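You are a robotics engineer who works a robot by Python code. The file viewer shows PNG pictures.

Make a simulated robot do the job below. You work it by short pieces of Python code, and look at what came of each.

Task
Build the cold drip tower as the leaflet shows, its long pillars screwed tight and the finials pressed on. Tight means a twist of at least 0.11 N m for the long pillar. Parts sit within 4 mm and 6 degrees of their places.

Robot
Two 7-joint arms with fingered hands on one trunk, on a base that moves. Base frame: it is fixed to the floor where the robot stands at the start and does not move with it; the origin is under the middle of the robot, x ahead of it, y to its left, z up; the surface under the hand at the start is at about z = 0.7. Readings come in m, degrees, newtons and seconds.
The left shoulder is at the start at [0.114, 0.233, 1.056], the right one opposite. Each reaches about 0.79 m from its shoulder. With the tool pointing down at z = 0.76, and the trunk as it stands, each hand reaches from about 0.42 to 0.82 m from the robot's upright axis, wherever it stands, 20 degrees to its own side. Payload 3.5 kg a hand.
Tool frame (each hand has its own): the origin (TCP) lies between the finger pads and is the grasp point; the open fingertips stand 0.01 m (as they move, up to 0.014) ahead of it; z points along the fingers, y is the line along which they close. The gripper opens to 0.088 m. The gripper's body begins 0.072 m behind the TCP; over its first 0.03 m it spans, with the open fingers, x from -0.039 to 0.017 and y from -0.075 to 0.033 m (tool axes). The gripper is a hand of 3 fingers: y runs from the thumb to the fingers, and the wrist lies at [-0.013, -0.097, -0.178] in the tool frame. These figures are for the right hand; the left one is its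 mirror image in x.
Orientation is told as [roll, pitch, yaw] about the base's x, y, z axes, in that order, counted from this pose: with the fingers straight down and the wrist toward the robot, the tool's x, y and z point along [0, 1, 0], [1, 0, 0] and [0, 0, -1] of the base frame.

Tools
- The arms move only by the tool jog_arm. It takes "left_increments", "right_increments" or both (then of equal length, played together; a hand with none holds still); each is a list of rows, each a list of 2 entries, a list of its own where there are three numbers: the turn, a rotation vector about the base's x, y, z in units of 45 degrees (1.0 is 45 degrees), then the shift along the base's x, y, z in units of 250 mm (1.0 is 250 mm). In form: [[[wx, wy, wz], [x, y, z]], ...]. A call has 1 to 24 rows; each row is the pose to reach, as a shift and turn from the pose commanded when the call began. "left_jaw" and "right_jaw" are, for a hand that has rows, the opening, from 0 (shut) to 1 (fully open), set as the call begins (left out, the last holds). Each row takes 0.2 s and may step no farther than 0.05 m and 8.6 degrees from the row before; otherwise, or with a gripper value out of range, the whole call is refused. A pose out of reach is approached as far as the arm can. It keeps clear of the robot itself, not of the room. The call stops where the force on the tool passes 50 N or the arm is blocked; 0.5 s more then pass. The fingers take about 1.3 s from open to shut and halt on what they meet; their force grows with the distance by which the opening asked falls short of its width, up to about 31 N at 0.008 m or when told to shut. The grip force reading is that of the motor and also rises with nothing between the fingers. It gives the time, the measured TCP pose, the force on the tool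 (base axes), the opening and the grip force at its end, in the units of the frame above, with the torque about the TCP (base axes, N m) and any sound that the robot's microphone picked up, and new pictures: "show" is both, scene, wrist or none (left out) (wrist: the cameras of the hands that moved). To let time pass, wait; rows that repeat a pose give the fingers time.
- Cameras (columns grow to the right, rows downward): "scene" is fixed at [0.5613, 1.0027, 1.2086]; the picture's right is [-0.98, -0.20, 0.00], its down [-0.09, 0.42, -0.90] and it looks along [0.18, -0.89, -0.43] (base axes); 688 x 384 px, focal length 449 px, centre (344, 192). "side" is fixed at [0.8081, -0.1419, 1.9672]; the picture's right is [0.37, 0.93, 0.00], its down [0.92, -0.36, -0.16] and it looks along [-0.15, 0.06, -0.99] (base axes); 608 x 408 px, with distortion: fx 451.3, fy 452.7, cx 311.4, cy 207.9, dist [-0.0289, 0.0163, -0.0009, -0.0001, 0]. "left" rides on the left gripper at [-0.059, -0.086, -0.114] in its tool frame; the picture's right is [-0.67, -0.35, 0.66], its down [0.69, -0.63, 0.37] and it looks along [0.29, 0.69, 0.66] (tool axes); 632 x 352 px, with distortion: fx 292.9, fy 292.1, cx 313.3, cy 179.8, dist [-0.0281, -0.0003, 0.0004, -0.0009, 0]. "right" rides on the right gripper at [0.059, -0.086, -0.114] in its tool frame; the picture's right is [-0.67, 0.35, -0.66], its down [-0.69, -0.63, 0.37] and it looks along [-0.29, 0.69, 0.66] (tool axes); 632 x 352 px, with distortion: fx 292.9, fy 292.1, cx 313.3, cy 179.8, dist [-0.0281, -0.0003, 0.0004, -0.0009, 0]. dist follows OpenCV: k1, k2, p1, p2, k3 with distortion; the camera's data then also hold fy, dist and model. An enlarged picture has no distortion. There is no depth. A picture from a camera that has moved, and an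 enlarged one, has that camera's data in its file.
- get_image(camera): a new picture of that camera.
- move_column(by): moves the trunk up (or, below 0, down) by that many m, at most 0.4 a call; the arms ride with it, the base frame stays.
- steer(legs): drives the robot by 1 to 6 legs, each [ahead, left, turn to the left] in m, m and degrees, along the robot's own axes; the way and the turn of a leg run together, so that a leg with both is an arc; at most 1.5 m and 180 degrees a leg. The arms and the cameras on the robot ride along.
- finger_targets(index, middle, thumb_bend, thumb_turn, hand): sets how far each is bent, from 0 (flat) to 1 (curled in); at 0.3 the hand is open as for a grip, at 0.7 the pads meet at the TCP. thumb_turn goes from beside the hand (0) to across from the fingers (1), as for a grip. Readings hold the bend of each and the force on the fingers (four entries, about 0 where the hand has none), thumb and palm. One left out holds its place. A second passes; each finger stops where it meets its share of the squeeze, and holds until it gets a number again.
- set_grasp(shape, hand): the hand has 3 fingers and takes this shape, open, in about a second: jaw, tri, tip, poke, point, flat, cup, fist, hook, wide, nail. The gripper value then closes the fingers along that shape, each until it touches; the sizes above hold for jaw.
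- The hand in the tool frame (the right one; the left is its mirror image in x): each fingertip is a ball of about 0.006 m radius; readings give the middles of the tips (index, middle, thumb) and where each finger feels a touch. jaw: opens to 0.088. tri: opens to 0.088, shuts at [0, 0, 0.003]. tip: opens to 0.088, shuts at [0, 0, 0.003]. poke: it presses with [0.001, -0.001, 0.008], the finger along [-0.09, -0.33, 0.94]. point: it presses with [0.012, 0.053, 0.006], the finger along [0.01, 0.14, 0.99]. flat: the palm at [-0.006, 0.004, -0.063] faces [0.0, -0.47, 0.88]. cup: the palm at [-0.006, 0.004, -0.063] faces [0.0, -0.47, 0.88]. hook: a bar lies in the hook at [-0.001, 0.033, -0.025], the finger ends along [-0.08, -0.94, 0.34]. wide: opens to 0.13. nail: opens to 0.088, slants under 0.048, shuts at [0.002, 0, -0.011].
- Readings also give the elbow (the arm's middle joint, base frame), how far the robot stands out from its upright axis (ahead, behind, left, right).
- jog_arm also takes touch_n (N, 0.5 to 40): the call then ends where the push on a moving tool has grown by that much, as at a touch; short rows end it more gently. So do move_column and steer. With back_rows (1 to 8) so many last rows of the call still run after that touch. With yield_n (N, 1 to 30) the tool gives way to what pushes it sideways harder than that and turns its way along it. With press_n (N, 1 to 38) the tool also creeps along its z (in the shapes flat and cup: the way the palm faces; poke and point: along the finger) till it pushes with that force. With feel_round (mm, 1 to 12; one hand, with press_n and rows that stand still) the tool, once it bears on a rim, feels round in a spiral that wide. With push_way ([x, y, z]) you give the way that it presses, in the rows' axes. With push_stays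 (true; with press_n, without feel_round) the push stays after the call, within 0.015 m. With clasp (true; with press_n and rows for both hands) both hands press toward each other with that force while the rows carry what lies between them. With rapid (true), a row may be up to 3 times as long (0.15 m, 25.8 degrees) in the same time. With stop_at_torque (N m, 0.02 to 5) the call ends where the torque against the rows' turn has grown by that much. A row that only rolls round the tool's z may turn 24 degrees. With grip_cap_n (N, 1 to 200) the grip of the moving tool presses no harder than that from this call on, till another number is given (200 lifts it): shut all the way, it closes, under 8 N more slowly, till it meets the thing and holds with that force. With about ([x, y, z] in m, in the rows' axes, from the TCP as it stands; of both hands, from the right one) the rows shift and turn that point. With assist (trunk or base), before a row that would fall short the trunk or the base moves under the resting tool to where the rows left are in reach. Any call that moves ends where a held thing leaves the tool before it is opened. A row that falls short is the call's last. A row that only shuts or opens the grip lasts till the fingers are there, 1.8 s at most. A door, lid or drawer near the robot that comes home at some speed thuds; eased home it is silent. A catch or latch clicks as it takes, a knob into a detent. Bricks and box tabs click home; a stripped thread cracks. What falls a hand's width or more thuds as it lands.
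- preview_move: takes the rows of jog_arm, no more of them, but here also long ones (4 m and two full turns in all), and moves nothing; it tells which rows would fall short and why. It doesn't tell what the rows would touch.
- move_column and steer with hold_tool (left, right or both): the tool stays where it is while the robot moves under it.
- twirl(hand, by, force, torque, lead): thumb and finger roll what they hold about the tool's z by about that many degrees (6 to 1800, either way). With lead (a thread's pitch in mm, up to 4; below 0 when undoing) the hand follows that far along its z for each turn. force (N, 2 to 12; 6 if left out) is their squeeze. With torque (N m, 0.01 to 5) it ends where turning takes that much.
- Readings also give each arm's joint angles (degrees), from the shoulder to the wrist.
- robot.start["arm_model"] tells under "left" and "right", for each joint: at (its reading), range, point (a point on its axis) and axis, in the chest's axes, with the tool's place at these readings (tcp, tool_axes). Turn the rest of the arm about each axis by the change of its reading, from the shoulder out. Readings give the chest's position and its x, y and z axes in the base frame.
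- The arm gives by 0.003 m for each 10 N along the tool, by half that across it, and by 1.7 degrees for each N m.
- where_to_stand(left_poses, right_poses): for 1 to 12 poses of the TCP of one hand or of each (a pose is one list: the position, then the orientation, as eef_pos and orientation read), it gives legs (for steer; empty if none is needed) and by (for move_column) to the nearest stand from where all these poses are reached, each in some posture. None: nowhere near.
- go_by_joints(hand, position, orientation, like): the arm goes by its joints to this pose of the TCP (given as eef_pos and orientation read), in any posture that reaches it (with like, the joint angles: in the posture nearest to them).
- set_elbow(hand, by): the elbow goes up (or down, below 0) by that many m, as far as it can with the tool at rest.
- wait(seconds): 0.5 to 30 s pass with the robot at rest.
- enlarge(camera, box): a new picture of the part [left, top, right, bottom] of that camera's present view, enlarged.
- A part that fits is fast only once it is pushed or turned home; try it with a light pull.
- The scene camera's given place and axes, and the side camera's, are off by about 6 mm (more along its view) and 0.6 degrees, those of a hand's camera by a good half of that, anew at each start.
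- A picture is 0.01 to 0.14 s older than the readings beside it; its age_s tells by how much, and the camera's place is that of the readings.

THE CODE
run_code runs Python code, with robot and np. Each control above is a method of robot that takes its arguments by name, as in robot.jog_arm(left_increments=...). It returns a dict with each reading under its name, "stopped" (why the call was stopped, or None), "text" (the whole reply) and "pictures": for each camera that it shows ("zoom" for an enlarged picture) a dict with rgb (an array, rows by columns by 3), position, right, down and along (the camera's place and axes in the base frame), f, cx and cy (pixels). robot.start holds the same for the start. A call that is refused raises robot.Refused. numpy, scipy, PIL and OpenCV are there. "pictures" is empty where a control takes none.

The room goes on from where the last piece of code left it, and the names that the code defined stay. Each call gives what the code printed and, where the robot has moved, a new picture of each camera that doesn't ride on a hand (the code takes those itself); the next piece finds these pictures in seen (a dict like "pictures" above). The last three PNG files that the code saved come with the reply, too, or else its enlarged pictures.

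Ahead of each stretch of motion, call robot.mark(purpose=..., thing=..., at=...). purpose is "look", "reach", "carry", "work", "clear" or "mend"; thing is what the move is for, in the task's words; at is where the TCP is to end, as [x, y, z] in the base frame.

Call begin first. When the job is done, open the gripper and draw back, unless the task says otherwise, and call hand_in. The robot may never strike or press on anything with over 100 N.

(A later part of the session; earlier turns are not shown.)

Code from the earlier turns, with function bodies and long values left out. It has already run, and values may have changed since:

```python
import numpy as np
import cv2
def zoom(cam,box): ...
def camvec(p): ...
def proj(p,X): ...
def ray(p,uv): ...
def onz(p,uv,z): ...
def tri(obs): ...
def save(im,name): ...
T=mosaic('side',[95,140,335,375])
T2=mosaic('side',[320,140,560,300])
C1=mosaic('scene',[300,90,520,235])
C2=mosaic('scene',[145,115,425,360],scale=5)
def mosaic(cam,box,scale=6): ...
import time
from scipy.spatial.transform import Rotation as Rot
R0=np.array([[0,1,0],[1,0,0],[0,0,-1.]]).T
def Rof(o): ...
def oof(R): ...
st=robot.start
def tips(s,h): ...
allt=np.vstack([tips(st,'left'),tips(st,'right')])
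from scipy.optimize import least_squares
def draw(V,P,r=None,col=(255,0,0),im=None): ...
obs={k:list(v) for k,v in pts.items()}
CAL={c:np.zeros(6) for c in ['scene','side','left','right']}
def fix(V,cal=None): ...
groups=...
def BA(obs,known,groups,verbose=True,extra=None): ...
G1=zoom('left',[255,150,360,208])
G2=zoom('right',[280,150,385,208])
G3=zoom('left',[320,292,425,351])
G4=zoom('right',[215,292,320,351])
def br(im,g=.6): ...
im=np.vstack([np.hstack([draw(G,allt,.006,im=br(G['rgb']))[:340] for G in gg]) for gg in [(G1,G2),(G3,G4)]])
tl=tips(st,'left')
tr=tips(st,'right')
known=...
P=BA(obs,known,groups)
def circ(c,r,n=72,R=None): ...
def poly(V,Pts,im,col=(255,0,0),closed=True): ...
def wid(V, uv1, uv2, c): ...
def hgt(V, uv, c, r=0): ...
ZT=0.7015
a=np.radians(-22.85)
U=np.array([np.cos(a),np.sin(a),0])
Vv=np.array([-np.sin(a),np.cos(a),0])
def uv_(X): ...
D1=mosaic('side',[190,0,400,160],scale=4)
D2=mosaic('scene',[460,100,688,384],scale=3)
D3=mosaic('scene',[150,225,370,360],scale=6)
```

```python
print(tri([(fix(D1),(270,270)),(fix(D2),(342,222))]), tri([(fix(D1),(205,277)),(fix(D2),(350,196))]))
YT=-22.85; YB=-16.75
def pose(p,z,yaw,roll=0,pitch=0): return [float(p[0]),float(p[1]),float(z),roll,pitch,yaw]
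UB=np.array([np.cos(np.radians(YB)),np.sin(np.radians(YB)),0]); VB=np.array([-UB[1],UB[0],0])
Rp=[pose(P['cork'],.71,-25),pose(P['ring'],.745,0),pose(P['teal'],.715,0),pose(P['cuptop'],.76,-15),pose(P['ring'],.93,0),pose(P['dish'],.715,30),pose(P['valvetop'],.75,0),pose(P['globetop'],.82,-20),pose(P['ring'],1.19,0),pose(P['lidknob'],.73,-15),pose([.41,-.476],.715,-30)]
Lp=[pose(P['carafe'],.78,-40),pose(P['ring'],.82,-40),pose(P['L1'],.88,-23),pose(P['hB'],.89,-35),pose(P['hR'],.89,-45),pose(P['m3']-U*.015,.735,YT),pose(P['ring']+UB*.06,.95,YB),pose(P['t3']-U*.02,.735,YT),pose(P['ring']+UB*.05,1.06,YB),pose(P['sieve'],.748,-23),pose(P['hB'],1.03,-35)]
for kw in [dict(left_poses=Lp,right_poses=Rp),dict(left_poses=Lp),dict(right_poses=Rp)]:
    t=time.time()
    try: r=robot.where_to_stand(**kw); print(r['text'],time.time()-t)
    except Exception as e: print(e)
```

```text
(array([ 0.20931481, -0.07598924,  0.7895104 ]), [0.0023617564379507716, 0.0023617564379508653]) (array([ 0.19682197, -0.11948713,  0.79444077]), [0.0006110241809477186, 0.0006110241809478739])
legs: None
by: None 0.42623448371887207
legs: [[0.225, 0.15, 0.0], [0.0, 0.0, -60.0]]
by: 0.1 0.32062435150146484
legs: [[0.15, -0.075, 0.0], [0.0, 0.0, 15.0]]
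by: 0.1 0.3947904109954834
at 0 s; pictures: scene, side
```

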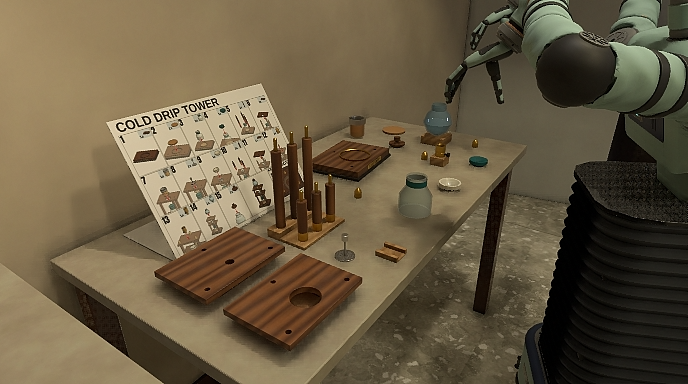

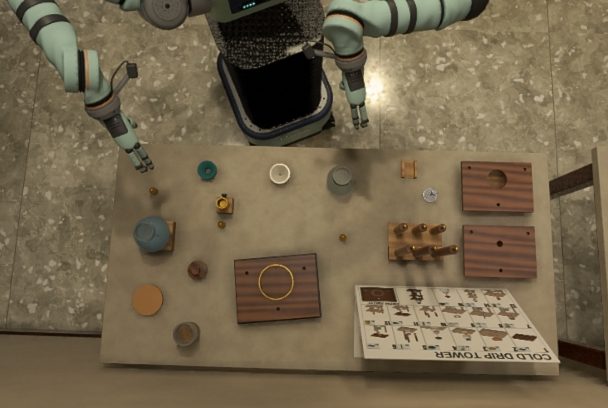

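```python
AM=robot.start['arm_model']
def rotm(ax,a):
    x,y,z=ax; K=np.array([[0,-z,y],[z,0,-x],[-y,x,0]]); return np.eye(3)+np.sin(a)*K+(1-np.cos(a))*K@K
for h in AM:
    m=AM[h]; m['ax']=np.array(m['axis']); m['ax']/=np.linalg.norm(m['ax'],axis=1)[:,None]; m['pt']=np.array(m['point']); m['rg']=np.array(m['range'])
    u_,s_,vt_=np.linalg.svd(np.array(m['tool_axes']).T); m['Rt']=u_@vt_
def fk(h,q,ch):
    m=AM[h]; R=ch[1].copy(); t=np.array(ch[0],float); pts_=[];axs=[]
    for i in range(7):
        pts_.append(R@m['pt'][i]+t); axs.append(R@m['ax'][i])
        Ri=rotm(m['ax'][i],np.radians(q[i]-m['at'][i])); t=t+R@(m['pt'][i]-Ri@m['pt'][i]); R=R@Ri
    return R@np.array(m['tcp'])+t,R@m['Rt'],np.array(pts_),np.array(axs)
def chest(s): return (np.array(s['chest position']),np.array(s['chest axes']).T)
def ik(h,p,R,q0,ch,it=60,center=0.0):
    m=AM[h]; q=np.array(q0,float); lo,hi=m['rg'].T
    for k in range(it):
        pp,RR,pt,ax=fk(h,q,ch)
        e=np.r_[p-pp,0.2*Rot.from_matrix(R@RR.T).as_rotvec()]
        J=np.vstack([np.cross(ax,pp-pt).T,0.2*ax.T])
        free=np.ones(7)
        for _ in range(2):
            Jf=J*free; Ji=Jf.T@np.linalg.inv(Jf@Jf.T+1e-5*np.eye(6)); dq=Ji@e
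            if center and k<it-8:
                g=-(np.exp(-(hi-q)/12)-np.exp(-(q-lo)/12)); dq+=(np.eye(7)-Ji@Jf)@(g*free)*center
            bl=((q>=hi-1e-6)&(dq>0))|((q<=lo+1e-6)&(dq<0))
            if not bl.any(): break
            free[bl]=0
        dq=np.degrees(dq); n=np.abs(dq).max()
        if n>10: dq*=10/n
        q=np.clip(q+dq,lo,hi)
        if n<0.02: break
    pp,RR,pt,ax=fk(h,q,ch)
    return q,np.linalg.norm(np.r_[p-pp,0.2*Rot.from_matrix(R@RR.T).as_rotvec()]),pt
ch0=chest(st)
for h in ['left','right']:
    p,R,pt,ax=fk(h,st[h+'_joint angles'],ch0); print(p,oof(R),pt[3])
# the solution families at a typical pose
rng=np.random.default_rng(0)
for h,p in [('left',[.62,.1,.85]),('right',[.62,-.1,.85])]:
    sols=[]
    for i in range(40):
        q0=rng.uniform(*AM[h]['rg'].T); q,e,pt=ik(h,np.array(p),Rof([0,0,0]),q0,ch0,it=100,center=.3)
        if e<1e-3: sols.append((q.round(0).tolist(),pt[3].round(2).tolist()))
    for s_ in sorted(sols): print(h,s_)
r=robot.preview_move(right_increments=[[[0,0,0],[(.70-.4077)/.25,(-.45+.385)/.25,(.72-1.03)/.25]]]); print(r['text']); print(r.keys())
```

```text
[0.47338853 0.0776059  0.9946488 ] [-0.05271929 -0.09551665  0.07000684] [0.37896704 0.36996509 1.10634297]
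[ 0.40457627 -0.38392245  1.03395161] [ 0.07758567 -0.12041275  0.03528911] [ 0.02654136 -0.44901072  1.24299351]
left ([60.0, -2.0, 1.0, 97.0, 126.0, 128.0, 147.0], [0.32, 0.18, 0.84])
left ([62.0, 17.0, -17.0, 97.0, 57.0, -127.0, 78.0], [0.35, 0.26, 0.86])
left ([62.0, 17.0, -17.0, 97.0, 58.0, -127.0, 78.0], [0.35, 0.26, 0.86])
left ([63.0, 20.0, -20.0, 97.0, 60.0, -125.0, 81.0], [0.35, 0.28, 0.87])
left ([64.0, 23.0, -22.0, 97.0, 62.0, -124.0, 82.0], [0.35, 0.29, 0.87])
left ([65.0, 25.0, -25.0, 97.0, 64.0, -123.0, 84.0], [0.36, 0.3, 0.88])
left ([69.0, 33.0, -34.0, 97.0, 69.0, -116.0, 89.0], [0.37, 0.32, 0.91])
left ([74.0, 39.0, -43.0, 98.0, 73.0, -110.0, 93.0], [0.37, 0.34, 0.94])
left ([92.0, 50.0, -70.0, 98.0, 79.0, -90.0, 99.0], [0.39, 0.37, 1.04])
left ([110.0, 52.0, -96.0, 98.0, 81.0, -72.0, 102.0], [0.39, 0.35, 1.11])
left ([111.0, 52.0, -97.0, 98.0, 81.0, -71.0, 103.0], [0.39, 0.35, 1.12])
left ([115.0, 52.0, -103.0, 98.0, -134.0, 66.0, -113.0], [0.39, 0.34, 1.13])
left ([116.0, 52.0, -104.0, 98.0, 82.0, -65.0, 103.0], [0.39, 0.34, 1.14])
left ([116.0, 52.0, -103.0, 98.0, -134.0, 66.0, -113.0], [0.39, 0.34, 1.14])
left ([117.0, 51.0, -105.0, 98.0, -133.0, 65.0, -112.0], [0.39, 0.34, 1.14])
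left ([119.0, 51.0, -108.0, 98.0, -132.0, 63.0, -110.0], [0.38, 0.33, 1.15])
right ([60.0, -2.0, 1.0, 97.0, 126.0, 128.0, 147.0], [0.32, -0.18, 0.84])
right ([60.0, -2.0, 1.0, 97.0, 126.0, 128.0, 147.0], [0.32, -0.18, 0.84])
right ([60.0, -2.0, 1.0, 97.0, 126.0, 128.0, 147.0], [0.32, -0.18, 0.84])
right ([60.0, -2.0, 1.0, 97.0, 126.0, 128.0, 147.0], [0.32, -0.18, 0.84])
right ([60.0, -1.0, 1.0, 97.0, 126.0, 128.0, 147.0], [0.32, -0.18, 0.84])
right ([60.0, -1.0, 1.0, 97.0, 126.0, 128.0, 147.0], [0.32, -0.18, 0.84])
right ([62.0, 17.0, -17.0, 97.0, 58.0, -127.0, 78.0], [0.35, -0.26, 0.86])
right ([62.0, 18.0, -17.0, 97.0, 58.0, -127.0, 79.0], [0.35, -0.27, 0.86])
right ([62.0, 18.0, -17.0, 97.0, 58.0, -127.0, 79.0], [0.35, -0.27, 0.86])
right ([62.0, 19.0, -18.0, 97.0, 59.0, -126.0, 79.0], [0.35, -0.27, 0.86])
right ([64.0, 22.0, -22.0, 97.0, 62.0, -124.0, 82.0], [0.35, -0.28, 0.87])
right ([64.0, 23.0, -22.0, 97.0, 62.0, -124.0, 83.0], [0.35, -0.29, 0.87])
right ([67.0, 29.0, -30.0, 97.0, 67.0, -120.0, 87.0], [0.36, -0.31, 0.9])
right ([104.0, 53.0, -88.0, 98.0, 81.0, -77.0, 101.0], [0.39, -0.36, 1.09])
right ([108.0, 52.0, -94.0, 98.0, 81.0, -73.0, 102.0], [0.39, -0.35, 1.11])
right ([108.0, 53.0, -93.0, 98.0, 81.0, -74.0, 102.0], [0.39, -0.35, 1.11])
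right ([108.0, 53.0, -92.0, 98.0, 81.0, -74.0, 102.0], [0.39, -0.35, 1.1])
right ([117.0, 51.0, -105.0, 98.0, -133.0, 65.0, -112.0], [0.39, -0.34, 1.14])
right ([118.0, 51.0, -108.0, 98.0, -132.0, 63.0, -110.0], [0.38, -0.33, 1.15])
right ([119.0, 51.0, -109.0, 98.0, -131.0, 62.0, -109.0], [0.38, -0.33, 1.15])
right ([119.0, 51.0, -108.0, 98.0, -132.0, 63.0, -110.0], [0.38, -0.33, 1.15])
right ([119.0, 51.0, -108.0, 98.0, -132.0, 63.0, -110.0], [0.38, -0.33, 1.15])
right ([119.0, 51.0, -108.0, 98.0, -132.0, 63.0, -110.0], [0.38, -0.33, 1.15])
right ([120.0, 50.0, -110.0, 98.0, -130.0, 61.0, -109.0], [0.38, -0.33, 1.15])
right hand would fall short: row 1 (row 1: joint 7 at its end (1 is at the shoulder); short by 0.043 m and 0.0 degrees; another posture of the arm reaches the last pose; with assist the robot looks for a place from which the rows are in reach)
right fingertips at the last pose, as now bent (base frame): [[0.748, -0.444, 0.722], [0.749, -0.458, 0.721], [0.649, -0.449, 0.723]]
dict_keys(['stopped', 'text', 'right hand would fall short', 'right fingertips at the last pose, as now bent (base frame)', 'pictures'])
at 0 s; pictures: scene, side
```

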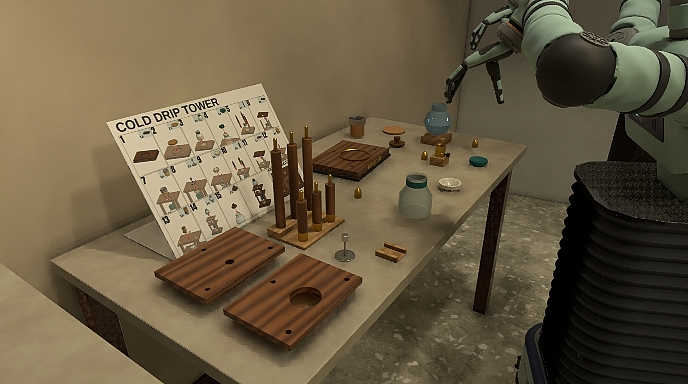

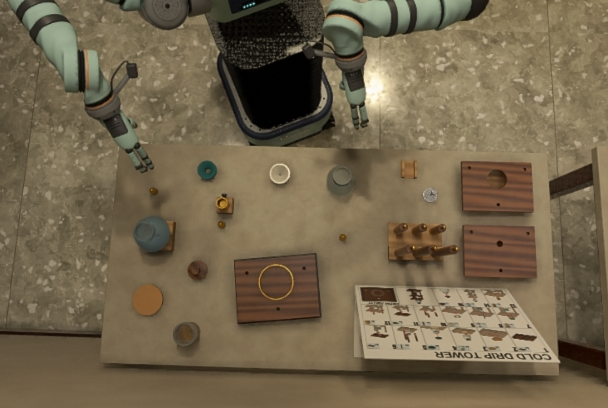

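```python
def chest_at(x,y,hd,dz=0,ch=None):
    ch=ch0 if ch is None else ch
    Rz=rotm([0,0,1],np.radians(hd)); return (Rz@(ch[0]+[0,0,dz])+[x,y,0],Rz@ch[1])
QG=[92,50,-70,98,79,-90,99]; QF=[115,52,-103,98,-134,66,-113]
def margin(h,q): lo,hi=AM[h]['rg'].T; return np.minimum(q-lo,hi-q)
def evalp(h,p,yaw,stance,q0=QG,dz=0):
    ch=chest_at(*stance,dz); R=Rof([0,0,yaw])
    q,e,pt=ik(h,np.array(p,float),R,q0,ch,it=40,center=.3)
    Rz=rotm([0,0,1],np.radians(stance[2])); w=(pt[5]-[stance[0],stance[1],0])@Rz
    return q,e,pt,w
F={'f1':np.array([.4096,-.476,.72]),'f2':np.array([.570,-.327,.72]),'f3':np.array([.726,-.026,.72])}
def at(p,z): return np.array([p[0],p[1],z])
tasks=[('right','cork',at(P['cork'],.71),None),('right','ring',at(P['ring'],.745),None),('right','teal',at(P['teal'],.715),None),('right','cup',at(P['cuptop'],.76),None),
('right','ring93',at(P['ring'],1.0),None),('right','dish',at(P['dish'],.715),None),('right','valve',at(P['valvetop'],.75),None),('right','globe',at(P['globetop'],.82),None),('right','f1',F['f1'],None),('right','hR',at(P['hR'],.92),None),('right','hB1',at(P['hB'],1.06),None),('right','top',at(P['ring'],1.2),None),
('left','carafe',at(P['carafe'],.78),None),('left','dish',at(P['dish'],.715),None),('left','L1',at(P['L1'],.88),[YT]),('left','hB',at(P['hB'],.92),None),('left','hR',at(P['hR'],.92),None),('left','hB1',at(P['hB'],1.06),None),('left','mid',at(P['m3']-U*.015,.735),[YT]),('left','midplace',at(P['ring']+UB*.06,.96),[YB]),('left','top',at(P['t3']-U*.02,.735),[YT]),('left','topplace',at(P['ring']+UB*.05,1.06),[YB]),('left','sieve',at(P['sieve'],.748),None)]
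def report(u,v,hd,dz=0):
    xy=U*u+Vv*v; stance=(xy[0],xy[1],hd); print('stance',u,v,hd,np.round(xy,3))
    for h,n,p,ys in tasks:
        out=[]
        for y in (ys or [hd+d for d in (-50,-25,0,25,50)]):
            q,e,pt,w=evalp(h,p,y,stance,dz=dz)
            out.append('%4d:%s'%(y,('  --   ' if e>1e-3 else '%2d/%3d'%(margin(h,q).min(),q[3]))+('c' if w[0]<.28 and abs(w[1])<.27 and w[2]<1.0 else ' ')))
        print('  %5s %-9s'%(h,n),' '.join(out))
report(.13,.12,-23)
report(.15,.16,-30)
```

```text
stance 0.13 0.12 -23 [0.166 0.06  0.   ]
  right cork       -73:29/ 31   -48:40/ 42   -23:34/ 36     2:  --       27:  --    
  right ring       -73:33/ 40   -48:45/ 60   -23:52/ 68     2:56/ 68    27:55/ 59 
  right teal       -73:  --      -48: 0/144c  -23:  --   c    2: 1/142    27: 7/136 
  right cup        -73:  --      -48:  --      -23:  --        2:  --       27:  --    
  right ring93     -73:34/ 43   -48:50/ 62   -23:59/ 70     2:62/ 69    27:52/ 60 
  right dish       -73:  --      -48:  --      -23:11/132c    2: 8/135    27:10/133 
  right valve      -73:  --      -48:13/130   -23:11/132     2:14/129    27:20/123 
  right globe      -73:34/109   -48:31/112   -23:34/109     2:42/101    27:32/ 89 
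  right f1         -73:15/128   -48:14/129   -23:18/125     2:26/117    27:22/107 
  right hR         -73:25/ 74   -48:50/ 85   -23:54/ 89     2:56/ 87    27:53/ 78 
  right hB1        -73:  --      -48:  --      -23:  --        2:  --       27:  --    
  right top        -73:  --      -48:  --      -23: 9/ 11     2:  --       27:  --    
   left carafe     -73: 2/141   -48: 0/144   -23: 0/144     2:  --       27:  --    
   left dish       -73:19/124   -48:19/124   -23:17/118c    2:  --       27: 0/ 98 
   left L1         -22:34/109 
   left hB         -73:  --      -48:10/ 12   -23:  --        2:  --       27:  --    
   left hR         -73:38/ 48   -48:38/ 54   -23:32/ 48     2:16/ 19    27:  --    
   left hB1        -73:  --      -48:  --      -23:  --        2:  --       27:  --    
   left mid        -22:18/ 97 
   left midplace   -16:  --    
   left top        -22:46/ 56 
   left topplace   -16:  --    
   left sieve      -73:21/113   -48:20/123   -23:12/131     2: 8/135    27: 9/134 
stance 0.15 0.16 -30 [0.2   0.089 0.   ]
  right cork       -80:  --      -55:24/ 26   -30:17/ 19    -5:  --       20:  --    
  right ring       -80:26/ 34   -55:39/ 57   -30:47/ 67    -5:52/ 69    20:52/ 61 
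  right teal       -80:  --      -55: 0/143   -30: 0/143    -5: 2/141    20: 9/134 
  right cup        -80:  --      -55:  --      -30:  --       -5:  --       20:  --    
  right ring93     -80:32/ 38   -55:48/ 59   -30:55/ 69    -5:58/ 70    20:54/ 62 
  right dish       -80:  --      -55:  --   c  -30:10/133c   -5: 7/136c   20: 8/135 
  right valve      -80:  --      -55:15/128   -30:12/131    -5:15/128    20:21/122 
  right globe      -80:35/103   -55:36/107   -30:38/105    -5:45/ 98    20:37/ 86 
  right f1         -80:20/123   -55:18/125   -30:22/121    -5:29/114    20:30/103 
  right hR         -80:23/ 70   -55:47/ 82   -30:55/ 88    -5:57/ 86    20:57/ 78 
  right hB1        -80:  --      -55:  --      -30:  --       -5:  --       20:  --    
  right top        -80:  --      -55:  --      -30:  --       -5:12/ 14    20:  --    
   left carafe     -80:  --      -55:  --      -30:  --       -5:  --       20:  --    
   left dish       -80:17/126   -55:17/126c  -30:14/120c   -5:  --   c   20: 0/100 
   left L1         -22:21/122 
   left hB         -80:29/ 31   -55:46/ 48   -30:46/ 48    -5:32/ 34    20:  --    
   left hR         -80:46/ 60   -55:46/ 65   -30:41/ 62    -5:32/ 47    20:  --    
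   left hB1        -80:  --      -55:23/ 25   -30:24/ 26    -5:  --       20:  --    
   left mid        -22:21/108 
   left midplace   -16:44/ 46 
   left top        -22:47/ 77 
   left topplace   -16:34/ 36 
   left sieve      -80:13/123   -55:11/132   -30: 3/140    -5: 0/143    20: 0/143
at 0 s; pictures: none, as the robot has not moved
```

```python
def isect(pts_,axs):
    A_=np.zeros((3,3));b=np.zeros(3)
    for p,a_ in zip(pts_,axs): M=np.eye(3)-np.outer(a_,a_);A_+=M;b+=M@p
    return np.linalg.solve(A_,b)
SH={};WR={}
for h in AM:
    m=AM[h]; SH[h]=isect(m['pt'][:3],m['ax'][:3]); w=isect(m['pt'][4:],m['ax'][4:]); WR[h]=m['Rt'].T@(w-m['tcp']); print(h,SH[h],WR[h],ch0[0]+ch0[1]@SH[h])
for q4 in [2,10,20,30,40,60,90,120,130,138,144]:
    q=np.array(QG,float);q[3]=q4;p,R,pt,ax=fk('left',q,(np.zeros(3),np.eye(3)));print(q4,np.linalg.norm(p+R@WR['left']-SH['left']).round(3),end='; ')
def slack(h,p,ys,stance,dz):
    ch=chest_at(*stance,dz); s=ch[0]+ch[1]@SH[h]; best=(-9,0)
    Rz=rotm([0,0,1],np.radians(stance[2]))
    for y in (ys or stance[2]+np.arange(-50,51,10)):
        w=p+rotm([0,0,1],np.radians(y))@R0@WR[h]; d=np.linalg.norm(w-s); wb=(w-[stance[0],stance[1],0])@Rz
        c=max(wb[0]-.27,abs(wb[1])-.26,wb[2]-dz-0.93)
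        v=min(.585-d,d-.235,c)
        if v>best[0]: best=(v,y)
    return best
res_=[]
for hd in range(-50,5,5):
  ang=np.radians(hd-YT); ext=.13*abs(np.cos(ang))+.12*abs(np.sin(ang))+.08
  for u in np.arange(.10,.42-ext-.02,.02):
    for v in np.arange(0,.3,.03):
      for dz in [0,.05,.1,.15]:
        xy=U*u+Vv*v; s=[slack(h,p,ys,(xy[0],xy[1],hd),dz)[0] for h,n,p,ys in tasks]
        res_.append((hd,u,v,dz,*s))
res_=np.array(res_); names_=[h[0]+':'+n for h,n,_,_ in tasks]
def best(skip,k=4):
    idx=[i for i,n in enumerate(names_) if n not in skip]; sc=res_[:,4:][:,idx].min(1)
    for i in np.argsort(-sc)[:k]: print(res_[i,:4].round(2),sc[i].round(3),[(n,round(x,3)) for n,x in zip(names_,res_[i,4:]) if x<.01])
print();best(['r:dish','r:hB1','l:hR']);print();best(['r:dish','r:hB1','l:hR','r:cup','r:cork','r:top'])
```

```text
left [0.04703114 0.2320957  0.02100017] [ 0.01270005 -0.09691431 -0.17783551] [0.10505903 0.23098831 1.05506441]
right [ 0.04657608 -0.23812898  0.01500383] [-0.01268815 -0.09688417 -0.17775876] [ 0.10299717 -0.23923167  1.04903938]
2 0.597; 10 0.599; 20 0.597; 30 0.591; 40 0.581; 60 0.546; 90 0.464; 120 0.35; 130 0.307; 138 0.27; 144 0.242; 
[-20.     0.18   0.06   0.05] 0.002 [('r:cup', np.float64(0.009)), ('r:dish', np.float64(0.002)), ('l:carafe', np.float64(0.01)), ('l:dish', np.float64(0.002)), ('l:top', np.float64(0.006))]
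[-25.     0.18   0.12   0.  ] 0.001 [('r:cup', np.float64(0.001)), ('r:dish', np.float64(0.003)), ('l:carafe', np.float64(0.008)), ('l:dish', np.float64(0.003))]
[-20.     0.18   0.09   0.05] 0.001 [('r:cup', np.float64(0.01)), ('r:dish', np.float64(0.001)), ('l:carafe', np.float64(0.008)), ('l:dish', np.float64(0.001))]
[-20.     0.18   0.12   0.05] -0.001 [('r:cup', np.float64(0.009)), ('r:dish', np.float64(-0.001)), ('l:carafe', np.float64(0.009)), ('l:dish', np.float64(-0.001)), ('l:hB1', np.float64(0.007))]

[-30.     0.16   0.15   0.1 ] 0.025 [('r:cork', np.float64(-0.031)), ('r:cup', np.float64(-0.067)), ('r:hB1', np.float64(0.005))]
[-35.     0.16   0.21   0.1 ] 0.024 [('r:cork', np.float64(-0.065)), ('r:cup', np.float64(-0.093)), ('r:hB1', np.float64(-0.004))]
[-30.     0.16   0.12   0.1 ] 0.021 [('r:cork', np.float64(-0.024)), ('r:cup', np.float64(-0.065)), ('r:hB1', np.float64(-0.004))]
[-25.     0.16   0.12   0.1 ] 0.02 [('r:cork', np.float64(-0.007)), ('r:cup', np.float64(-0.045))]
at 0 s; pictures: none, as the robot has not moved
```

```python
def stance(u,v,hd): xy=U*u+Vv*v; return (xy[0],xy[1],hd)
SA=stance(.115,.05,-20); SB=stance(.175,.12,-25)
print(SA,SB)
def rep2(h,n,p,ys,S,dz=0,fam=(QG,QF)):
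    for q0 in fam:
        out=[]
        for y in ys:
            q,e,pt,w=evalp(h,p,y,S,q0,dz)
            mg=margin(h,q)
            out.append('%4d:%s'%(y,('      --        ' if e>1e-3 else 'j%d %2d/%3d ez%.2f'%(mg.argmin()+1,mg.min(),q[3],pt[3][2]))))
        print('%-8s'%n,'G' if q0 is QG else 'F',' '.join(out))
ys=[-60,-40,-20,0,20,40]
for n,p in [('cork',at(P['cork'],.71)),('ring',at(P['ring'],.745)),('carafe',at(P['carafe'],.78)),('teal',at(P['teal'],.715)),('ring83',at(P['ring'],.84))]: rep2('right',n,p,ys,SA)
rep2('left','Lcarafe',at(P['carafe'],.78),[-100,-80,-60,-40,-20],SA,fam=[QG])
print()
for n,p in [('cup',at(P['cuptop'],.76)),('ring93',at(P['ring'],1.0)),('dish',at(P['dish'],.715)),('hR',at(P['hR'],.9))]: rep2('right',n,p,ys,SB)
for n,p in [('f1',F['f1']),('valve',at(P['valvetop'],.75)),('globe',at(P['globetop'],.82)),('lid',at(P['lidknob'],.73)),('top',at(P['ring'],1.2))]: rep2('right',n,p,ys,SB,.1)
for h,n,p,y in tasks:
    if h=='left': rep2(h,n,p,y or [-100,-80,-60,-40,-20],SB,fam=[QG])
```

```text
(np.float64(0.12539132819665103), np.float64(0.0014194411152808409), -20) (np.float64(0.20786520009572906), np.float64(0.042626970208572326), -25)
cork     G  -60:j4 42/ 44 ez0.97  -40:j4 46/ 48 ez0.97  -20:j4 43/ 45 ez0.97    0:j4 27/ 29 ez0.96   20:      --           40:      --        
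cork     F  -60:j5 41/ 44 ez1.01  -40:j7 39/ 48 ez1.01  -20:j7  0/ 45 ez1.00    0:      --           20:      --           40:      --        
ring     G  -60:j4 24/ 26 ez0.99  -40:j2 37/ 48 ez0.98  -20:j2 44/ 57 ez0.98    0:j2 48/ 58 ez0.97   20:j2 48/ 53 ez0.97   40:j4 36/ 38 ez0.96
ring     F  -60:j4 24/ 26 ez1.01  -40:j5 36/ 48 ez1.03  -20:j5 37/ 57 ez1.04    0:j7 32/ 58 ez1.04   20:      --           40:      --        
carafe   G  -60:j7  5/ 65 ez1.13  -40:j7  8/ 78 ez1.10  -20:j7 22/ 88 ez1.01    0:j2 30/ 95 ez0.99   20:j2 35/ 98 ez0.98   40:j2 38/ 97 ez0.98
carafe   F  -60:j2 11/ 66 ez1.08  -40:j2 16/ 78 ez1.10  -20:j2 22/ 88 ez1.12    0:j5 25/ 95 ez1.13   20:j5 22/ 98 ez1.12   40:j5 28/ 97 ez1.10
teal     G  -60:      --          -40:j4  0/143 ez0.84  -20:j4  0/143 ez0.77    0:j4  0/143 ez0.92   20:j4  3/140 ez1.01   40:j4  8/135 ez1.03
teal     F  -60:j5  4/139 ez1.13  -40:      --          -20:      --            0:      --           20:j5  2/140 ez0.97   40:j4  8/135 ez1.06
ring83   G  -60:j2 34/ 40 ez1.04  -40:j2 43/ 56 ez1.03  -20:j2 49/ 64 ez1.03    0:j2 53/ 65 ez1.02   20:j2 53/ 60 ez1.01   40:j4 46/ 48 ez1.01
ring83   F  -60:j2 34/ 40 ez1.08  -40:j5 39/ 56 ez1.10  -20:j5 41/ 64 ez1.10    0:j7 26/ 65 ez1.10   20:      --           40:      --        
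Lcarafe  G -100:j4 17/126 ez1.04  -80:j4 10/133 ez1.04  -60:j4  4/139 ez1.03  -40:j4  0/143 ez1.01  -20:j4  0/143 ez0.87

cup      G  -60:      --          -40:j4 29/ 31 ez0.99  -20:j4 27/ 29 ez0.99    0:      --           20:      --           40:      --        
cup      F  -60:      --          -40:j7 25/ 32 ez1.02  -20:      --            0:      --           20:      --           40:      --        
ring93   G  -60:j7 34/ 68 ez1.16  -40:j6 51/ 77 ez1.13  -20:j1 59/ 82 ez1.12    0:j4 61/ 82 ez1.10   20:j5 56/ 77 ez1.09   40:j5 44/ 68 ez1.08
ring93   F  -60:j1 36/ 68 ez1.20  -40:j1 37/ 77 ez1.20  -20:j7 37/ 82 ez1.20    0:j7 17/ 82 ez1.20   20:      --           40:      --        
dish     G  -60:      --          -40:      --          -20:j4  7/136 ez0.82    0:j4  4/139 ez0.90   20:j4  4/139 ez0.91   40:j4  6/137 ez0.93
dish     F  -60:j4 19/124 ez1.10  -40:j4 13/130 ez1.13  -20:j5  2/134 ez1.15    0:      --           20:      --           40:      --        
hR       G  -60:j7 28/ 91 ez1.11  -40:j4 46/ 97 ez1.07  -20:j4 43/100 ez1.06    0:j4 45/ 98 ez1.05   20:j4 50/ 93 ez1.04   40:j5 47/ 84 ez1.03
hR       F  -60:j5 34/ 91 ez1.18  -40:j5 33/ 97 ez1.17  -20:j5 36/100 ez1.16    0:j7 28/ 98 ez1.16   20:      --           40:      --        
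f1       G  -60:j4 22/121 ez1.08  -40:j4 23/120 ez1.10  -20:j4 27/116 ez1.12    0:j4 33/110 ez1.12   20:j3 35/103 ez1.15   40:j5 25/ 96 ez1.09
f1       F  -60:      --          -40:      --          -20:j5  1/114 ez1.01    0:j5 17/110 ez1.09   20:j5 24/104 ez1.15   40:j3 13/ 96 ez1.16
valve    G  -60:j4 22/121 ez0.91  -40:j4 18/125 ez1.00  -20:j4 17/126 ez1.03    0:j4 18/125 ez1.04   20:j4 23/120 ez1.06   40:j4 29/114 ez1.08
valve    F  -60:j5  3/120 ez1.18  -40:      --          -20:      --            0:      --           20:j5  6/120 ez1.05   40:j5 19/114 ez1.13
globe    G  -60:j4 30/113 ez1.12  -40:j4 29/114 ez1.13  -20:j4 33/110 ez1.14    0:j4 39/104 ez1.14   20:j5 45/ 96 ez1.13   40:j5 30/ 86 ez1.09
globe    F  -60:j5  3/113 ez1.20  -40:j5  2/114 ez1.17  -20:j5 14/111 ez1.16    0:j3 27/104 ez1.20   20:j3  1/ 95 ez1.23   40:j3  2/ 86 ez1.22
lid      G  -60:j7 46/ 81 ez1.02  -40:j4 58/ 85 ez1.03  -20:j4 59/ 84 ez1.04    0:j4 64/ 79 ez1.05   20:j5 60/ 71 ez1.04   40:j5 43/ 58 ez1.01
lid      F  -60:j5 17/ 81 ez1.13  -40:j5  7/ 84 ez1.12  -20:j5  8/ 84 ez1.08    0:j5 30/ 79 ez1.10   20:j3 13/ 70 ez1.14   40:j3  3/ 58 ez1.13
top      G  -60:j6 36/ 54 ez1.30  -40:j1 43/ 65 ez1.29  -20:j1 49/ 70 ez1.27    0:j1 53/ 70 ez1.25   20:j5 47/ 64 ez1.24   40:j5 37/ 54 ez1.23
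top      F  -60:j1 28/ 54 ez1.34  -40:j1 30/ 65 ez1.34  -20:j7 21/ 70 ez1.34    0:j7  2/ 70 ez1.33   20:      --           40:      --        
carafe   G -100:j4  0/143 ez1.02  -80:      --          -60:      --          -40:      --          -20:      --        
dish     G -100:j4 15/128 ez0.92  -80:j4 12/131 ez0.91  -60:j4 12/131 ez0.90  -40:j4 14/129 ez0.87  -20:      --        
L1       G  -22:j4 21/122 ez1.09
hB       G -100:      --          -80:j4 42/ 44 ez1.05  -60:j2 51/ 55 ez1.05  -40:j2 51/ 59 ez1.06  -20:j2 46/ 55 ez1.07
hR       G -100:j2 44/ 58 ez1.04  -80:j2 48/ 68 ez1.05  -60:j2 48/ 73 ez1.06  -40:j2 45/ 73 ez1.07  -20:j2 40/ 68 ez1.08
hB1      G -100:      --          -80:      --          -60:j4 36/ 38 ez1.13  -40:j4 42/ 44 ez1.14  -20:j4 37/ 39 ez1.15
mid      G  -22:j2 29/103 ez1.14
midplace G  -16:j2 47/ 57 ez1.10
top      G  -22:j5 42/ 71 ez1.04
topplace G  -16:j2 47/ 49 ez1.15
sieve    G -100:j5  2/112 ez1.12  -80:j5  7/119 ez1.13  -60:j4 17/126 ez1.14  -40:j4 10/133 ez1.15  -20:j4  4/139 ez1.15
at 0 s; pictures: none, as the robot has not moved
```

```python
SA=stance(.11,.06,-20)
def leg_to(S,cur):
    x,y,hd=cur; d=np.array([S[0]-x,S[1]-y]); th=np.radians(S[2]-hd)
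    d=rotm([0,0,1],-np.radians(hd))[:2,:2]@d
    if abs(th)>1e-6:
        Vm=np.array([[np.sin(th),-(1-np.cos(th))],[1-np.cos(th),np.sin(th)]])/th; d=np.linalg.solve(Vm,d)
    return [float(d[0]),float(d[1]),float(np.degrees(th))]
LOG=[]
def upd(r,show=True):
    global st
    st=r; LOG.append({k:v for k,v in r.items() if k!='pictures'})
    if show: pr()
    return r
def pr(hs=('left','right')):
    print('t',st['time'],'stopped:',st['stopped'],{k:v for k,v in st.items() if k not in robot.start and k!='pictures'})
    for h in hs:
        if h+'_eef_pos' in st: print(' ',h,st[h+'_eef_pos'],st[h+'_orientation'],'F',st[h+'_wrist_force'],'M',st[h+'_moment'],'open',st[h+'_opening'],'grip',st[h+'_gripper_force'],st[h+'_finger forces'],'q',st[h+'_joint angles'])
leg=leg_to(SA,(0,0,0)); print(SA,leg)
robot.mark(purpose='reach',thing='cork coaster',at=[float(P['cork'][0]),float(P['cork'][1]),0.708])
r=upd(robot.steer(legs=[leg])); print(r['text'])
ch=chest(st); tp=np.array([.62,-.53,.97])
q1,e,_=ik('right',tp,Rof([0,0,-30]),QG,ch,center=.3); print(q1,e)
for s in np.linspace(0,1,11):
    p,R,pt,ax=fk('right',np.array(st['right_joint angles'])*(1-s)+q1*s,ch); print(p.round(2),R[:,2].round(2),pt[3].round(2))
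```

```text
(np.float64(0.12466690421088683), np.float64(0.012576286990744458), -20) [0.12120349286982268, 0.034206807839142865, -20.0]
t 2.1 stopped: None {}
  left [0.5966, -0.0806, 0.9921] [0.2, 0.1, -20.1] F [-0.5, -0.1, 0.3] M [-0.01, 0.01, 0.01] open 0.0876 grip 0.1 [0.0, 0.0, 0.0, 0.1, 0.1, 0.0] q [103.3, 55.0, -55.0, 125.5, 116.9, -129.2, 134.4]
  right [0.3727, -0.4877, 1.0332] [0.0, 0.1, -20.3] F [-0.5, 0.8, -0.3] M [0.0, 0.02, -0.01] open 0.0874 grip 0.0 [0.1, 0.0, 0.1, 0.0, 0.1, 0.0] q [60.5, 143.8, -38.6, 128.9, -72.7, 51.7, -172.7]
time: 2.1
left_eef_pos: [0.5966, -0.0806, 0.9921]
left_orientation: [0.2, 0.1, -20.1]
left_wrist_force: [-0.5, -0.1, 0.3]
left_moment: [-0.01, 0.01, 0.01]
left_opening: 0.0876
left_gripper_force: 0.1
left_shape: jaw
left_bend: [0.3, 0.3, 0.3, 0.97]
left_finger forces: [0.0, 0.0, 0.0, 0.1, 0.1, 0.0]
left_fingertips: [[-0.0049, 0.0495, 0.0018], [0.0092, 0.05, 0.0034], [-0.0001, -0.0501, 0.001]]
left_joint angles: [103.3, 55.0, -55.0, 125.5, 116.9, -129.2, 134.4]
left_elbow: [0.6049, 0.2284, 1.1098]
right_eef_pos: [0.3727, -0.4877, 1.0332]
right_orientation: [0.0, 0.1, -20.3]
right_wrist_force: [-0.5, 0.8, -0.3]
right_moment: [0.0, 0.02, -0.01]
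right_opening: 0.0874
right_gripper_force: 0.0
right_shape: jaw
right_bend: [0.3, 0.3, 0.3, 0.97]
right_finger forces: [0.1, 0.0, 0.1, 0.0, 0.1, 0.0]
right_fingertips: [[0.0047, 0.0484, 0.0018], [-0.0081, 0.0501, 0.0032], [-0.0004, -0.0495, 0.0016]]
right_joint angles: [60.5, 143.8, -38.6, 128.9, -72.7, 51.7, -172.7]
right_elbow: [-0.004, -0.418, 1.2447]
trunk travel left (down, up): [-0.134, 0.321]
robot x, y, heading: [0.1253, 0.0096, -20.2]
stands out: [0.54, 0.262, 0.435, 0.522]
chest position: [0.1746, -0.0075, 1.0484]
chest axes: [[0.9033, -0.3329, -0.2706], [0.346, 0.9382, 0.0008], [0.2536, -0.0943, 0.9627]]
[ 91.78809415  76.81004052 -59.61971827  88.04270755  96.61859889
 -86.65109212  70.26852634] 1.6567968058645636e-10
[ 0.37 -0.49  1.03] [-0.  0. -1.] [-0.01 -0.42  1.24]
[ 0.44 -0.46  1.08] [ 0.37  0.45 -0.81] [ 0.   -0.45  1.22]
[ 0.49 -0.45  1.14] [ 0.65  0.68 -0.32] [ 0.02 -0.47  1.2 ]
[ 0.52 -0.48  1.2 ] [0.78 0.57 0.25] [ 0.04 -0.49  1.18]
[ 0.54 -0.54  1.24] [0.76 0.16 0.63] [ 0.06 -0.51  1.16]
[ 0.56 -0.6   1.23] [ 0.65 -0.38  0.66] [ 0.08 -0.53  1.15]
[ 0.57 -0.65  1.19] [ 0.52 -0.78  0.35] [ 0.11 -0.54  1.13]
[ 0.59 -0.66  1.13] [ 0.39 -0.91 -0.15] [ 0.15 -0.54  1.12]
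[ 0.6  -0.64  1.06] [ 0.26 -0.74 -0.62] [ 0.18 -0.54  1.11]
[ 0.61 -0.59  1.01] [ 0.13 -0.39 -0.91] [ 0.22 -0.54  1.1 ]
[ 0.62 -0.53  0.97] [ 0. -0. -1.] [ 0.25 -0.53  1.1 ]
at 2 s; pictures: scene, side
```

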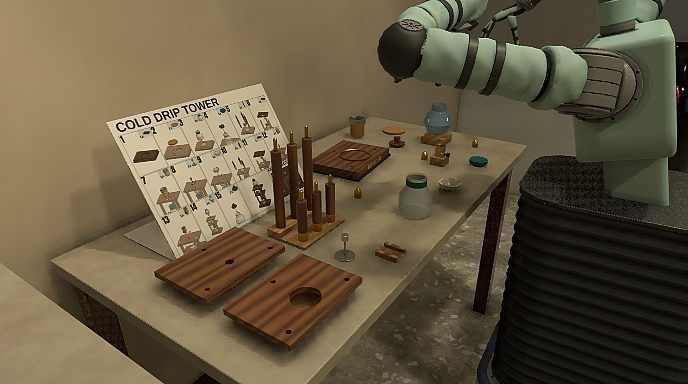

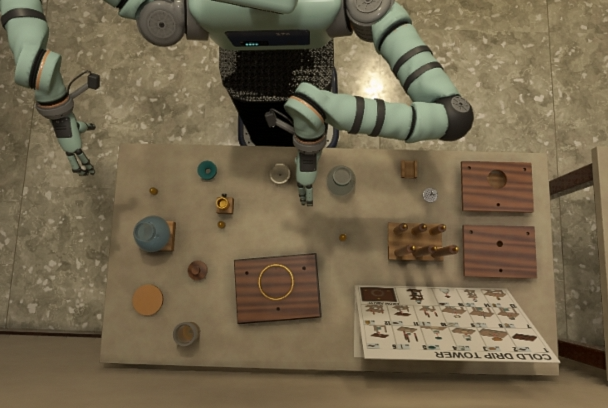

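```python
def gi(cam):
    p=robot.get_image(camera=cam)['pictures'][cam]; p['cam']=cam; return p
def zm(cam,X,scale=6):
    p=gi(cam); H,W=p['rgb'].shape[:2]; u=proj(fix(p),X)[0]; tw,th=int(W/scale),int(H/scale)
    x0=int(np.clip(u[0]-tw/2,0,W-tw)); y0=int(np.clip(u[1]-th/2,0,H-th))
    z=zoom(cam,[x0,y0,x0+tw,y0+th]); z['cam']=cam; return z
HL2=mosaic('left',[250,0,632,250],scale=4); HR2=mosaic('right',[0,0,380,260],scale=4)
allP=np.array(list(P.values()))
save(draw(fix(HL2),allP),'a.png'); save(draw(fix(HR2),allP),'b.png')
robot.mark(purpose='reach',thing='cork coaster',at=[float(P['cork'][0]),float(P['cork'][1]),0.708])
try:
    r=upd(robot.go_by_joints(hand='right',position=[.64,-.555,.94],orientation=[0,0,-30],like=[88,70,-60,84,92,-88,70]))
except robot.Refused as e: print('refused',e)
```

```text
t 6.2 stopped: None {}
  left [0.5971, -0.0806, 0.9918] [0.2, 0.1, -20.1] F [-0.6, 1.1, -0.6] M [0.01, -0.02, -0.03] open 0.0876 grip 0.0 [0.0, 0.0, 0.0, 0.0, 0.0, 0.0] q [103.8, 55.2, -55.0, 125.7, 117.3, -129.3, 134.8]
  right [0.6407, -0.5566, 0.9396] [0.0, -0.3, -30.1] F [-0.3, 0.6, 0.5] M [0.02, -0.02, -0.04] open 0.0877 grip 0.0 [0.0, 0.1, 0.1, 0.0, 0.0, 0.0] q [87.6, 73.5, -56.7, 81.4, 92.6, -82.7, 64.4]
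at 6 s; pictures: scene, side, a.png, b.png
```

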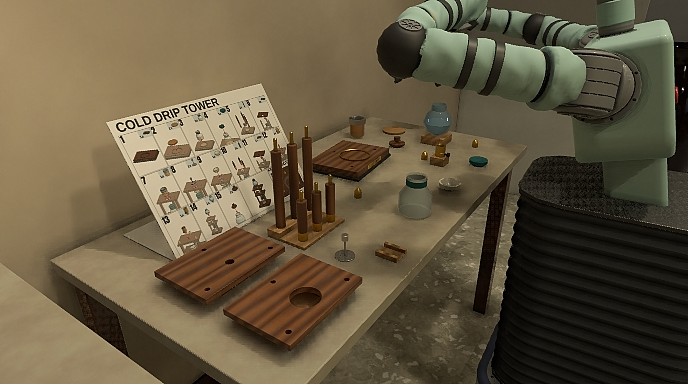

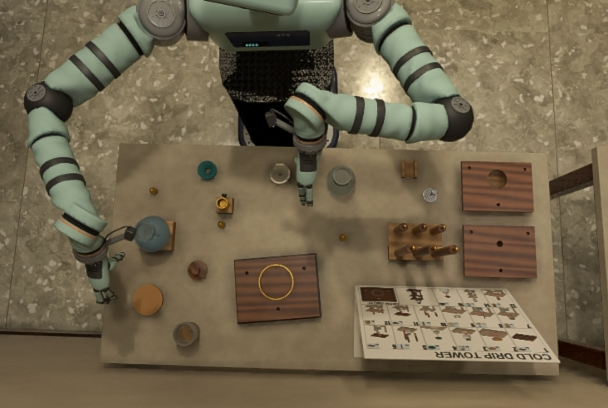

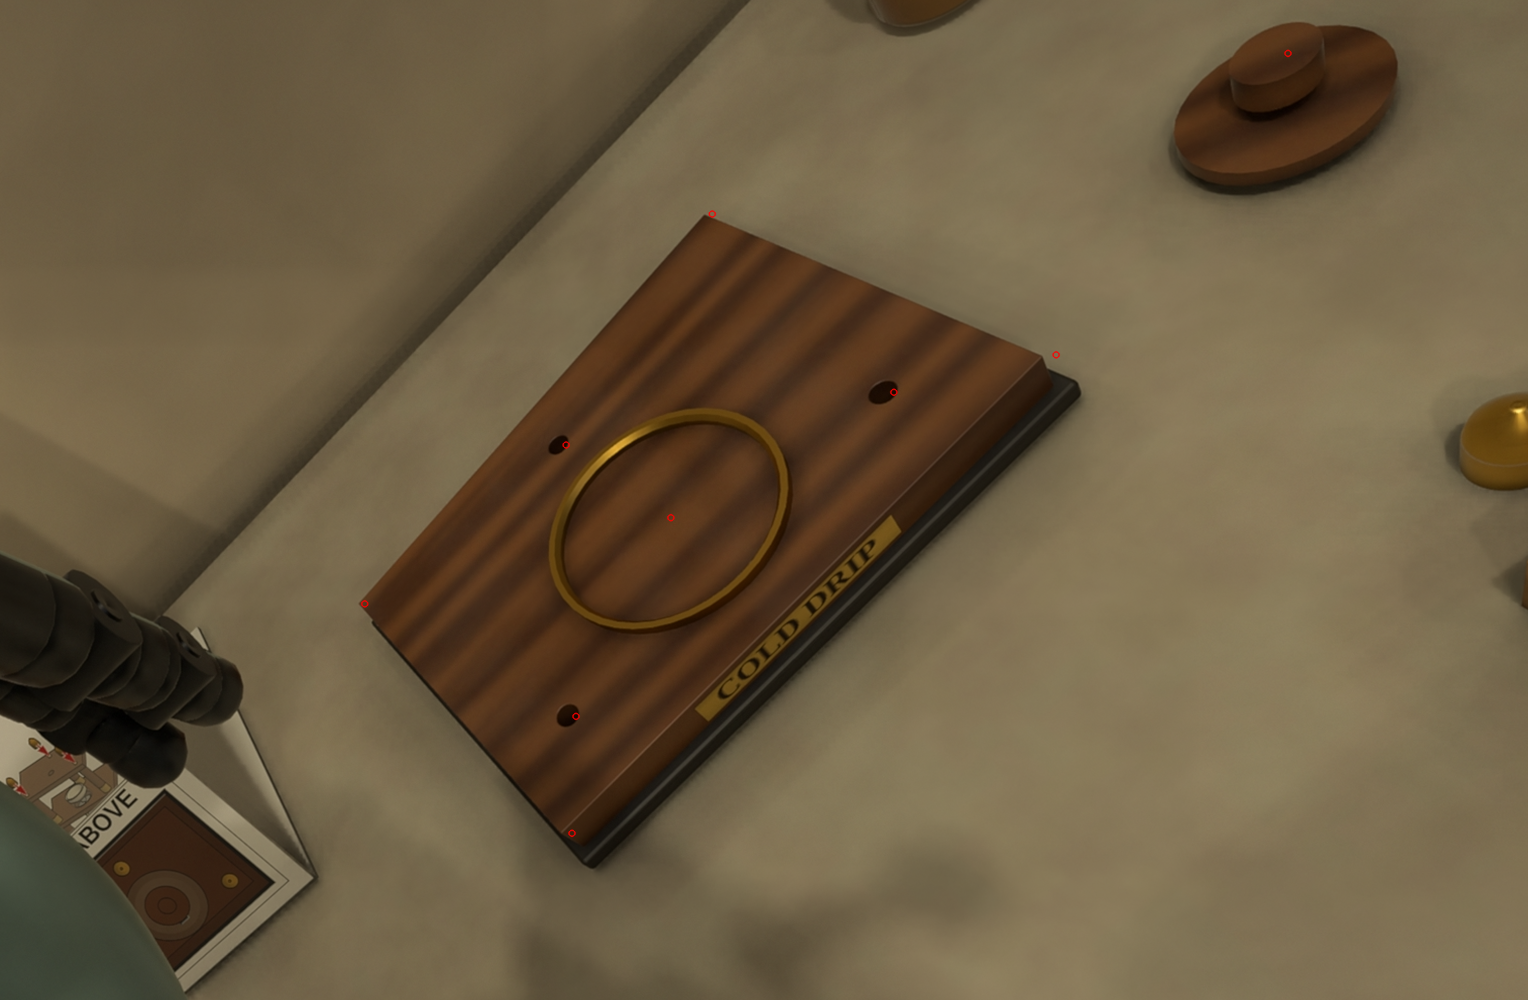

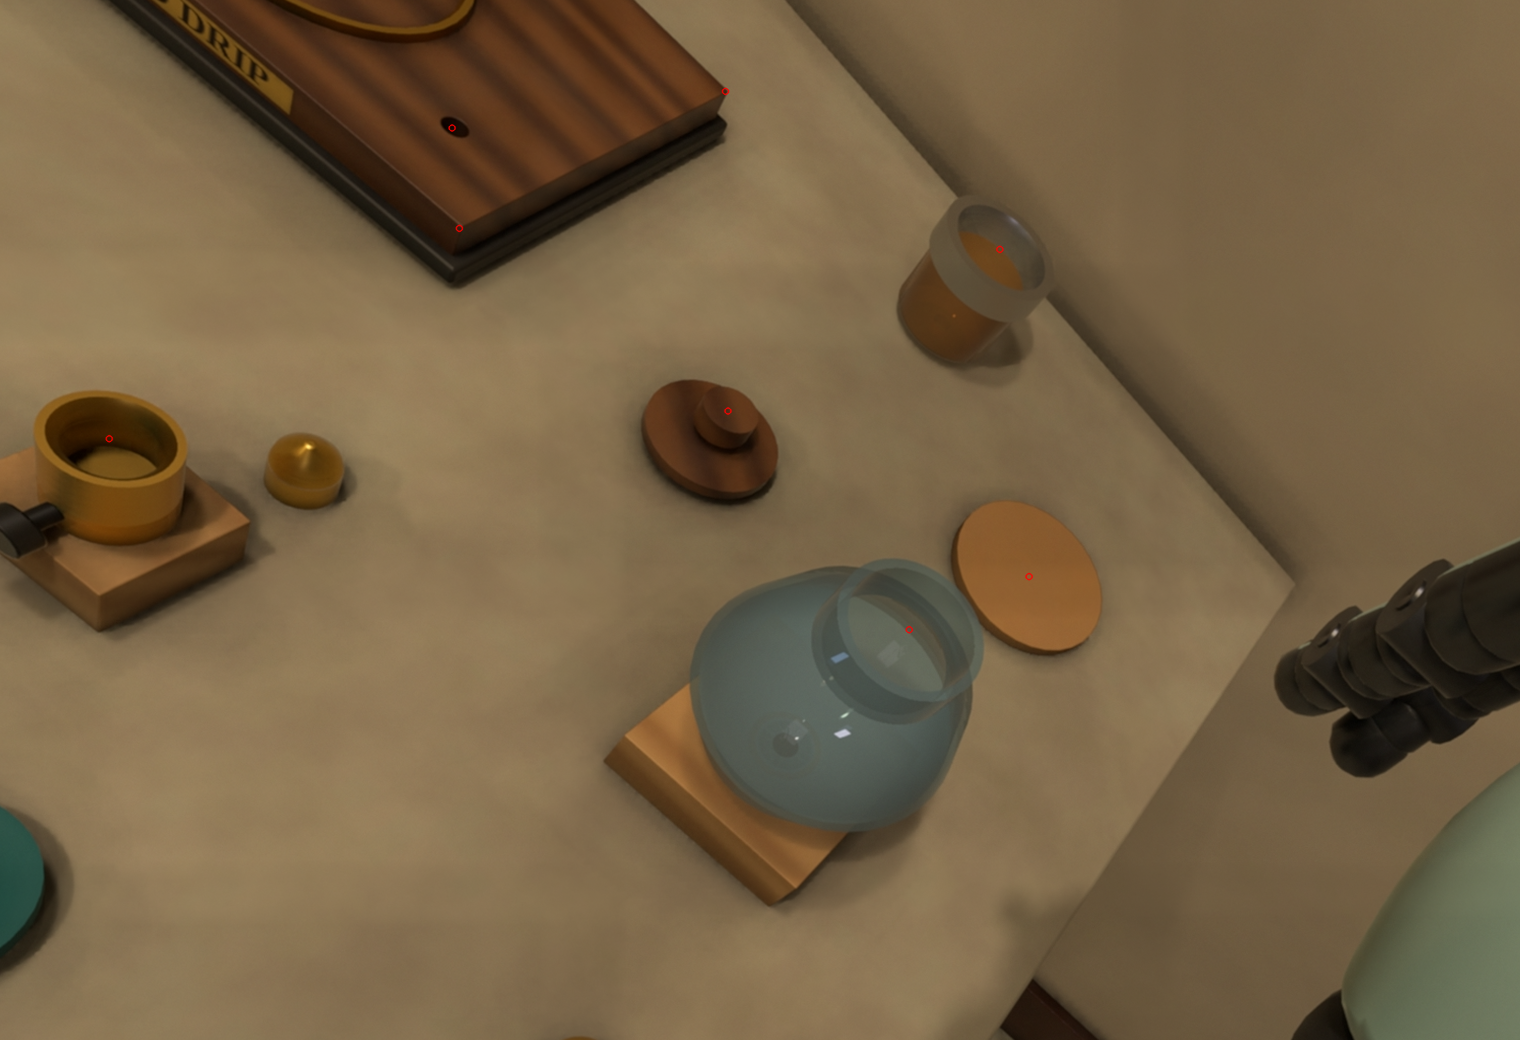

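```python
PN={}  # per-pose nuisance
def pkey(V): return (V['cam'],)+tuple(np.round(V['position'],4)) if V['cam'] in('left','right') else None
def fix(V,cal=None,pn=None):
    V=V.get('raw',V)
    cal=CAL if cal is None else cal; pn=PN if pn is None else pn
    d=cal[V['cam']]+pn.get(pkey(V),0)
    if 'Rc' not in V:
        u,s,vt=np.linalg.svd(camvec(V)); V['Rc']=u@vt
    Rc=V['Rc']; W=dict(V)
    W['position']=np.array(V['position'])+Rc.T@d[:3]
    a=np.linalg.norm(d[3:]); Rn=(rotm(d[3:]/a,a).T if a>0 else np.eye(3))@Rc
    W['right'],W['down'],W['along']=Rn; W['raw']=V
    return W
def BA(verbose=True):
    cams=list(CAL); names=list(obs)
    X0=np.array([P[n] if n in P else tri([(fix(o[0]),o[1]) for o in obs[n]])[0] for n in names])
    views={}
    for i,n in enumerate(names):
        for o in obs[n]: views.setdefault(id(o[0]),[o[0],[],[],[]]); w=views[id(o[0])]; w[1].append(i); w[2].append(o[1]); w[3].append(o[2] if len(o)>2 else 1.0)
    keys=sorted({pkey(w[0]) for w in views.values()}-{None}); nk=len(keys)
    def res(x,lab=None):
        cal={c:x[6*i:6*i+6] for i,c in enumerate(cams)}; pn={k:x[24+6*i:30+6*i] for i,k in enumerate(keys)}; X=x[24+6*nk:].reshape(-1,3)
        r=[]
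        for V,idx,uv,sg in views.values():
            e=proj(fix(V,cal,pn),X[idx])-np.array(uv); en=e/np.array(sg)[:,None]; r.append(en.ravel())
            if lab is not None: lab+=[(names[i],V['cam'],ee.round(1)) for i,ee,n_ in zip(idx,e,en) if np.linalg.norm(n_)>2]
        for Pk,V,uv,s in known:
            e=proj(fix(V,cal,{}),Pk)[0]-uv; r.append(e/s)
            if lab is not None and np.linalg.norm(e/s)>2: lab.append(('known',V['cam'],e.round(1)))
        for g in groups:
            z=X[[names.index(n) for n in g],2]; r.append((z-z.mean())/0.0002)
        for c in cams:
            k=1 if c in('scene','side') else .55
            r+=[cal[c][:3]/(np.array([.004,.004,.007])*k),cal[c][3:]/(np.radians(.45)*k)]
        for k in keys: r+=[pn[k][:3]/.0005,pn[k][3:]/np.radians(.12)]
        return np.concatenate(r)
    s=least_squares(res,np.r_[np.concatenate([CAL[c] for c in cams]),np.concatenate([PN.get(k,np.zeros(6)) for k in keys]),X0.ravel()],loss='soft_l1',f_scale=1.5,x_scale=1e-3,max_nfev=25)
    for i,c in enumerate(cams): CAL[c]=s.x[6*i:6*i+6].copy()
    for i,k in enumerate(keys): PN[k]=s.x[24+6*i:30+6*i].copy()
    newP=dict(zip(names,s.x[24+6*nk:].reshape(-1,3)))
    lab=[];res(s.x,lab)
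    if verbose:
        for l in lab: print(l)
        sd=np.sqrt(np.diag(np.linalg.inv(s.jac.T@s.jac)))
        for i,c in enumerate(cams): print(c,(CAL[c][:3]*1e3).round(1),np.degrees(CAL[c][3:]).round(2),'sd',(sd[6*i:6*i+3]*1e3).round(1),np.degrees(sd[6*i+3:6*i+6]).round(2))
        for k in keys: print(k[0],np.array(k[1:]),(PN[k][:3]*1e3).round(1),np.degrees(PN[k][3:]).round(2))
        print('sd first pt',(sd[24+6*nk:27+6*nk]*1e3).round(2))
        for n in ['hR','hL','hB','cork','L1','t3']: print(n,newP[n].round(4),((newP[n]-P[n])*1e3).round(1))
    P.update(newP)
def add(V,d,s=1.0):
    for k,uv in d.items(): obs.setdefault(k,[]).append((V,uv,s))
add(HL2,dict(hR=(883,391.5),hL=(568,715.5),hB=(558.5,445),bFR=(1043,356),bBR=(706,215),bBL=(359,603),lidknob=(1277,53)))
add(HR2,dict(hR=(455,127),bFR=(462,227),bBR=(728,90),lidknob=(729,411),valvetop=(111,439),globetop=(910,630),cuptop=(1001,249),cork=(1030,577)))
HR3=mosaic('right',[0,0,400,352],scale=3.5)
save(draw(fix(HR3),np.array(list(P.values()))),'a.png')
Z=zm('side',st['right_eef_pos']); Z2=zm('side',st['left_eef_pos'])
allt=np.vstack([tips(st,'left'),tips(st,'right')])
save(np.hstack([draw(fix(z),allt,.0053,im=br(z['rgb'],.7))[:400] for z in (Z,Z2)]),'b.png')
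```

```text
at 6 s; pictures: a.png, b.png
```

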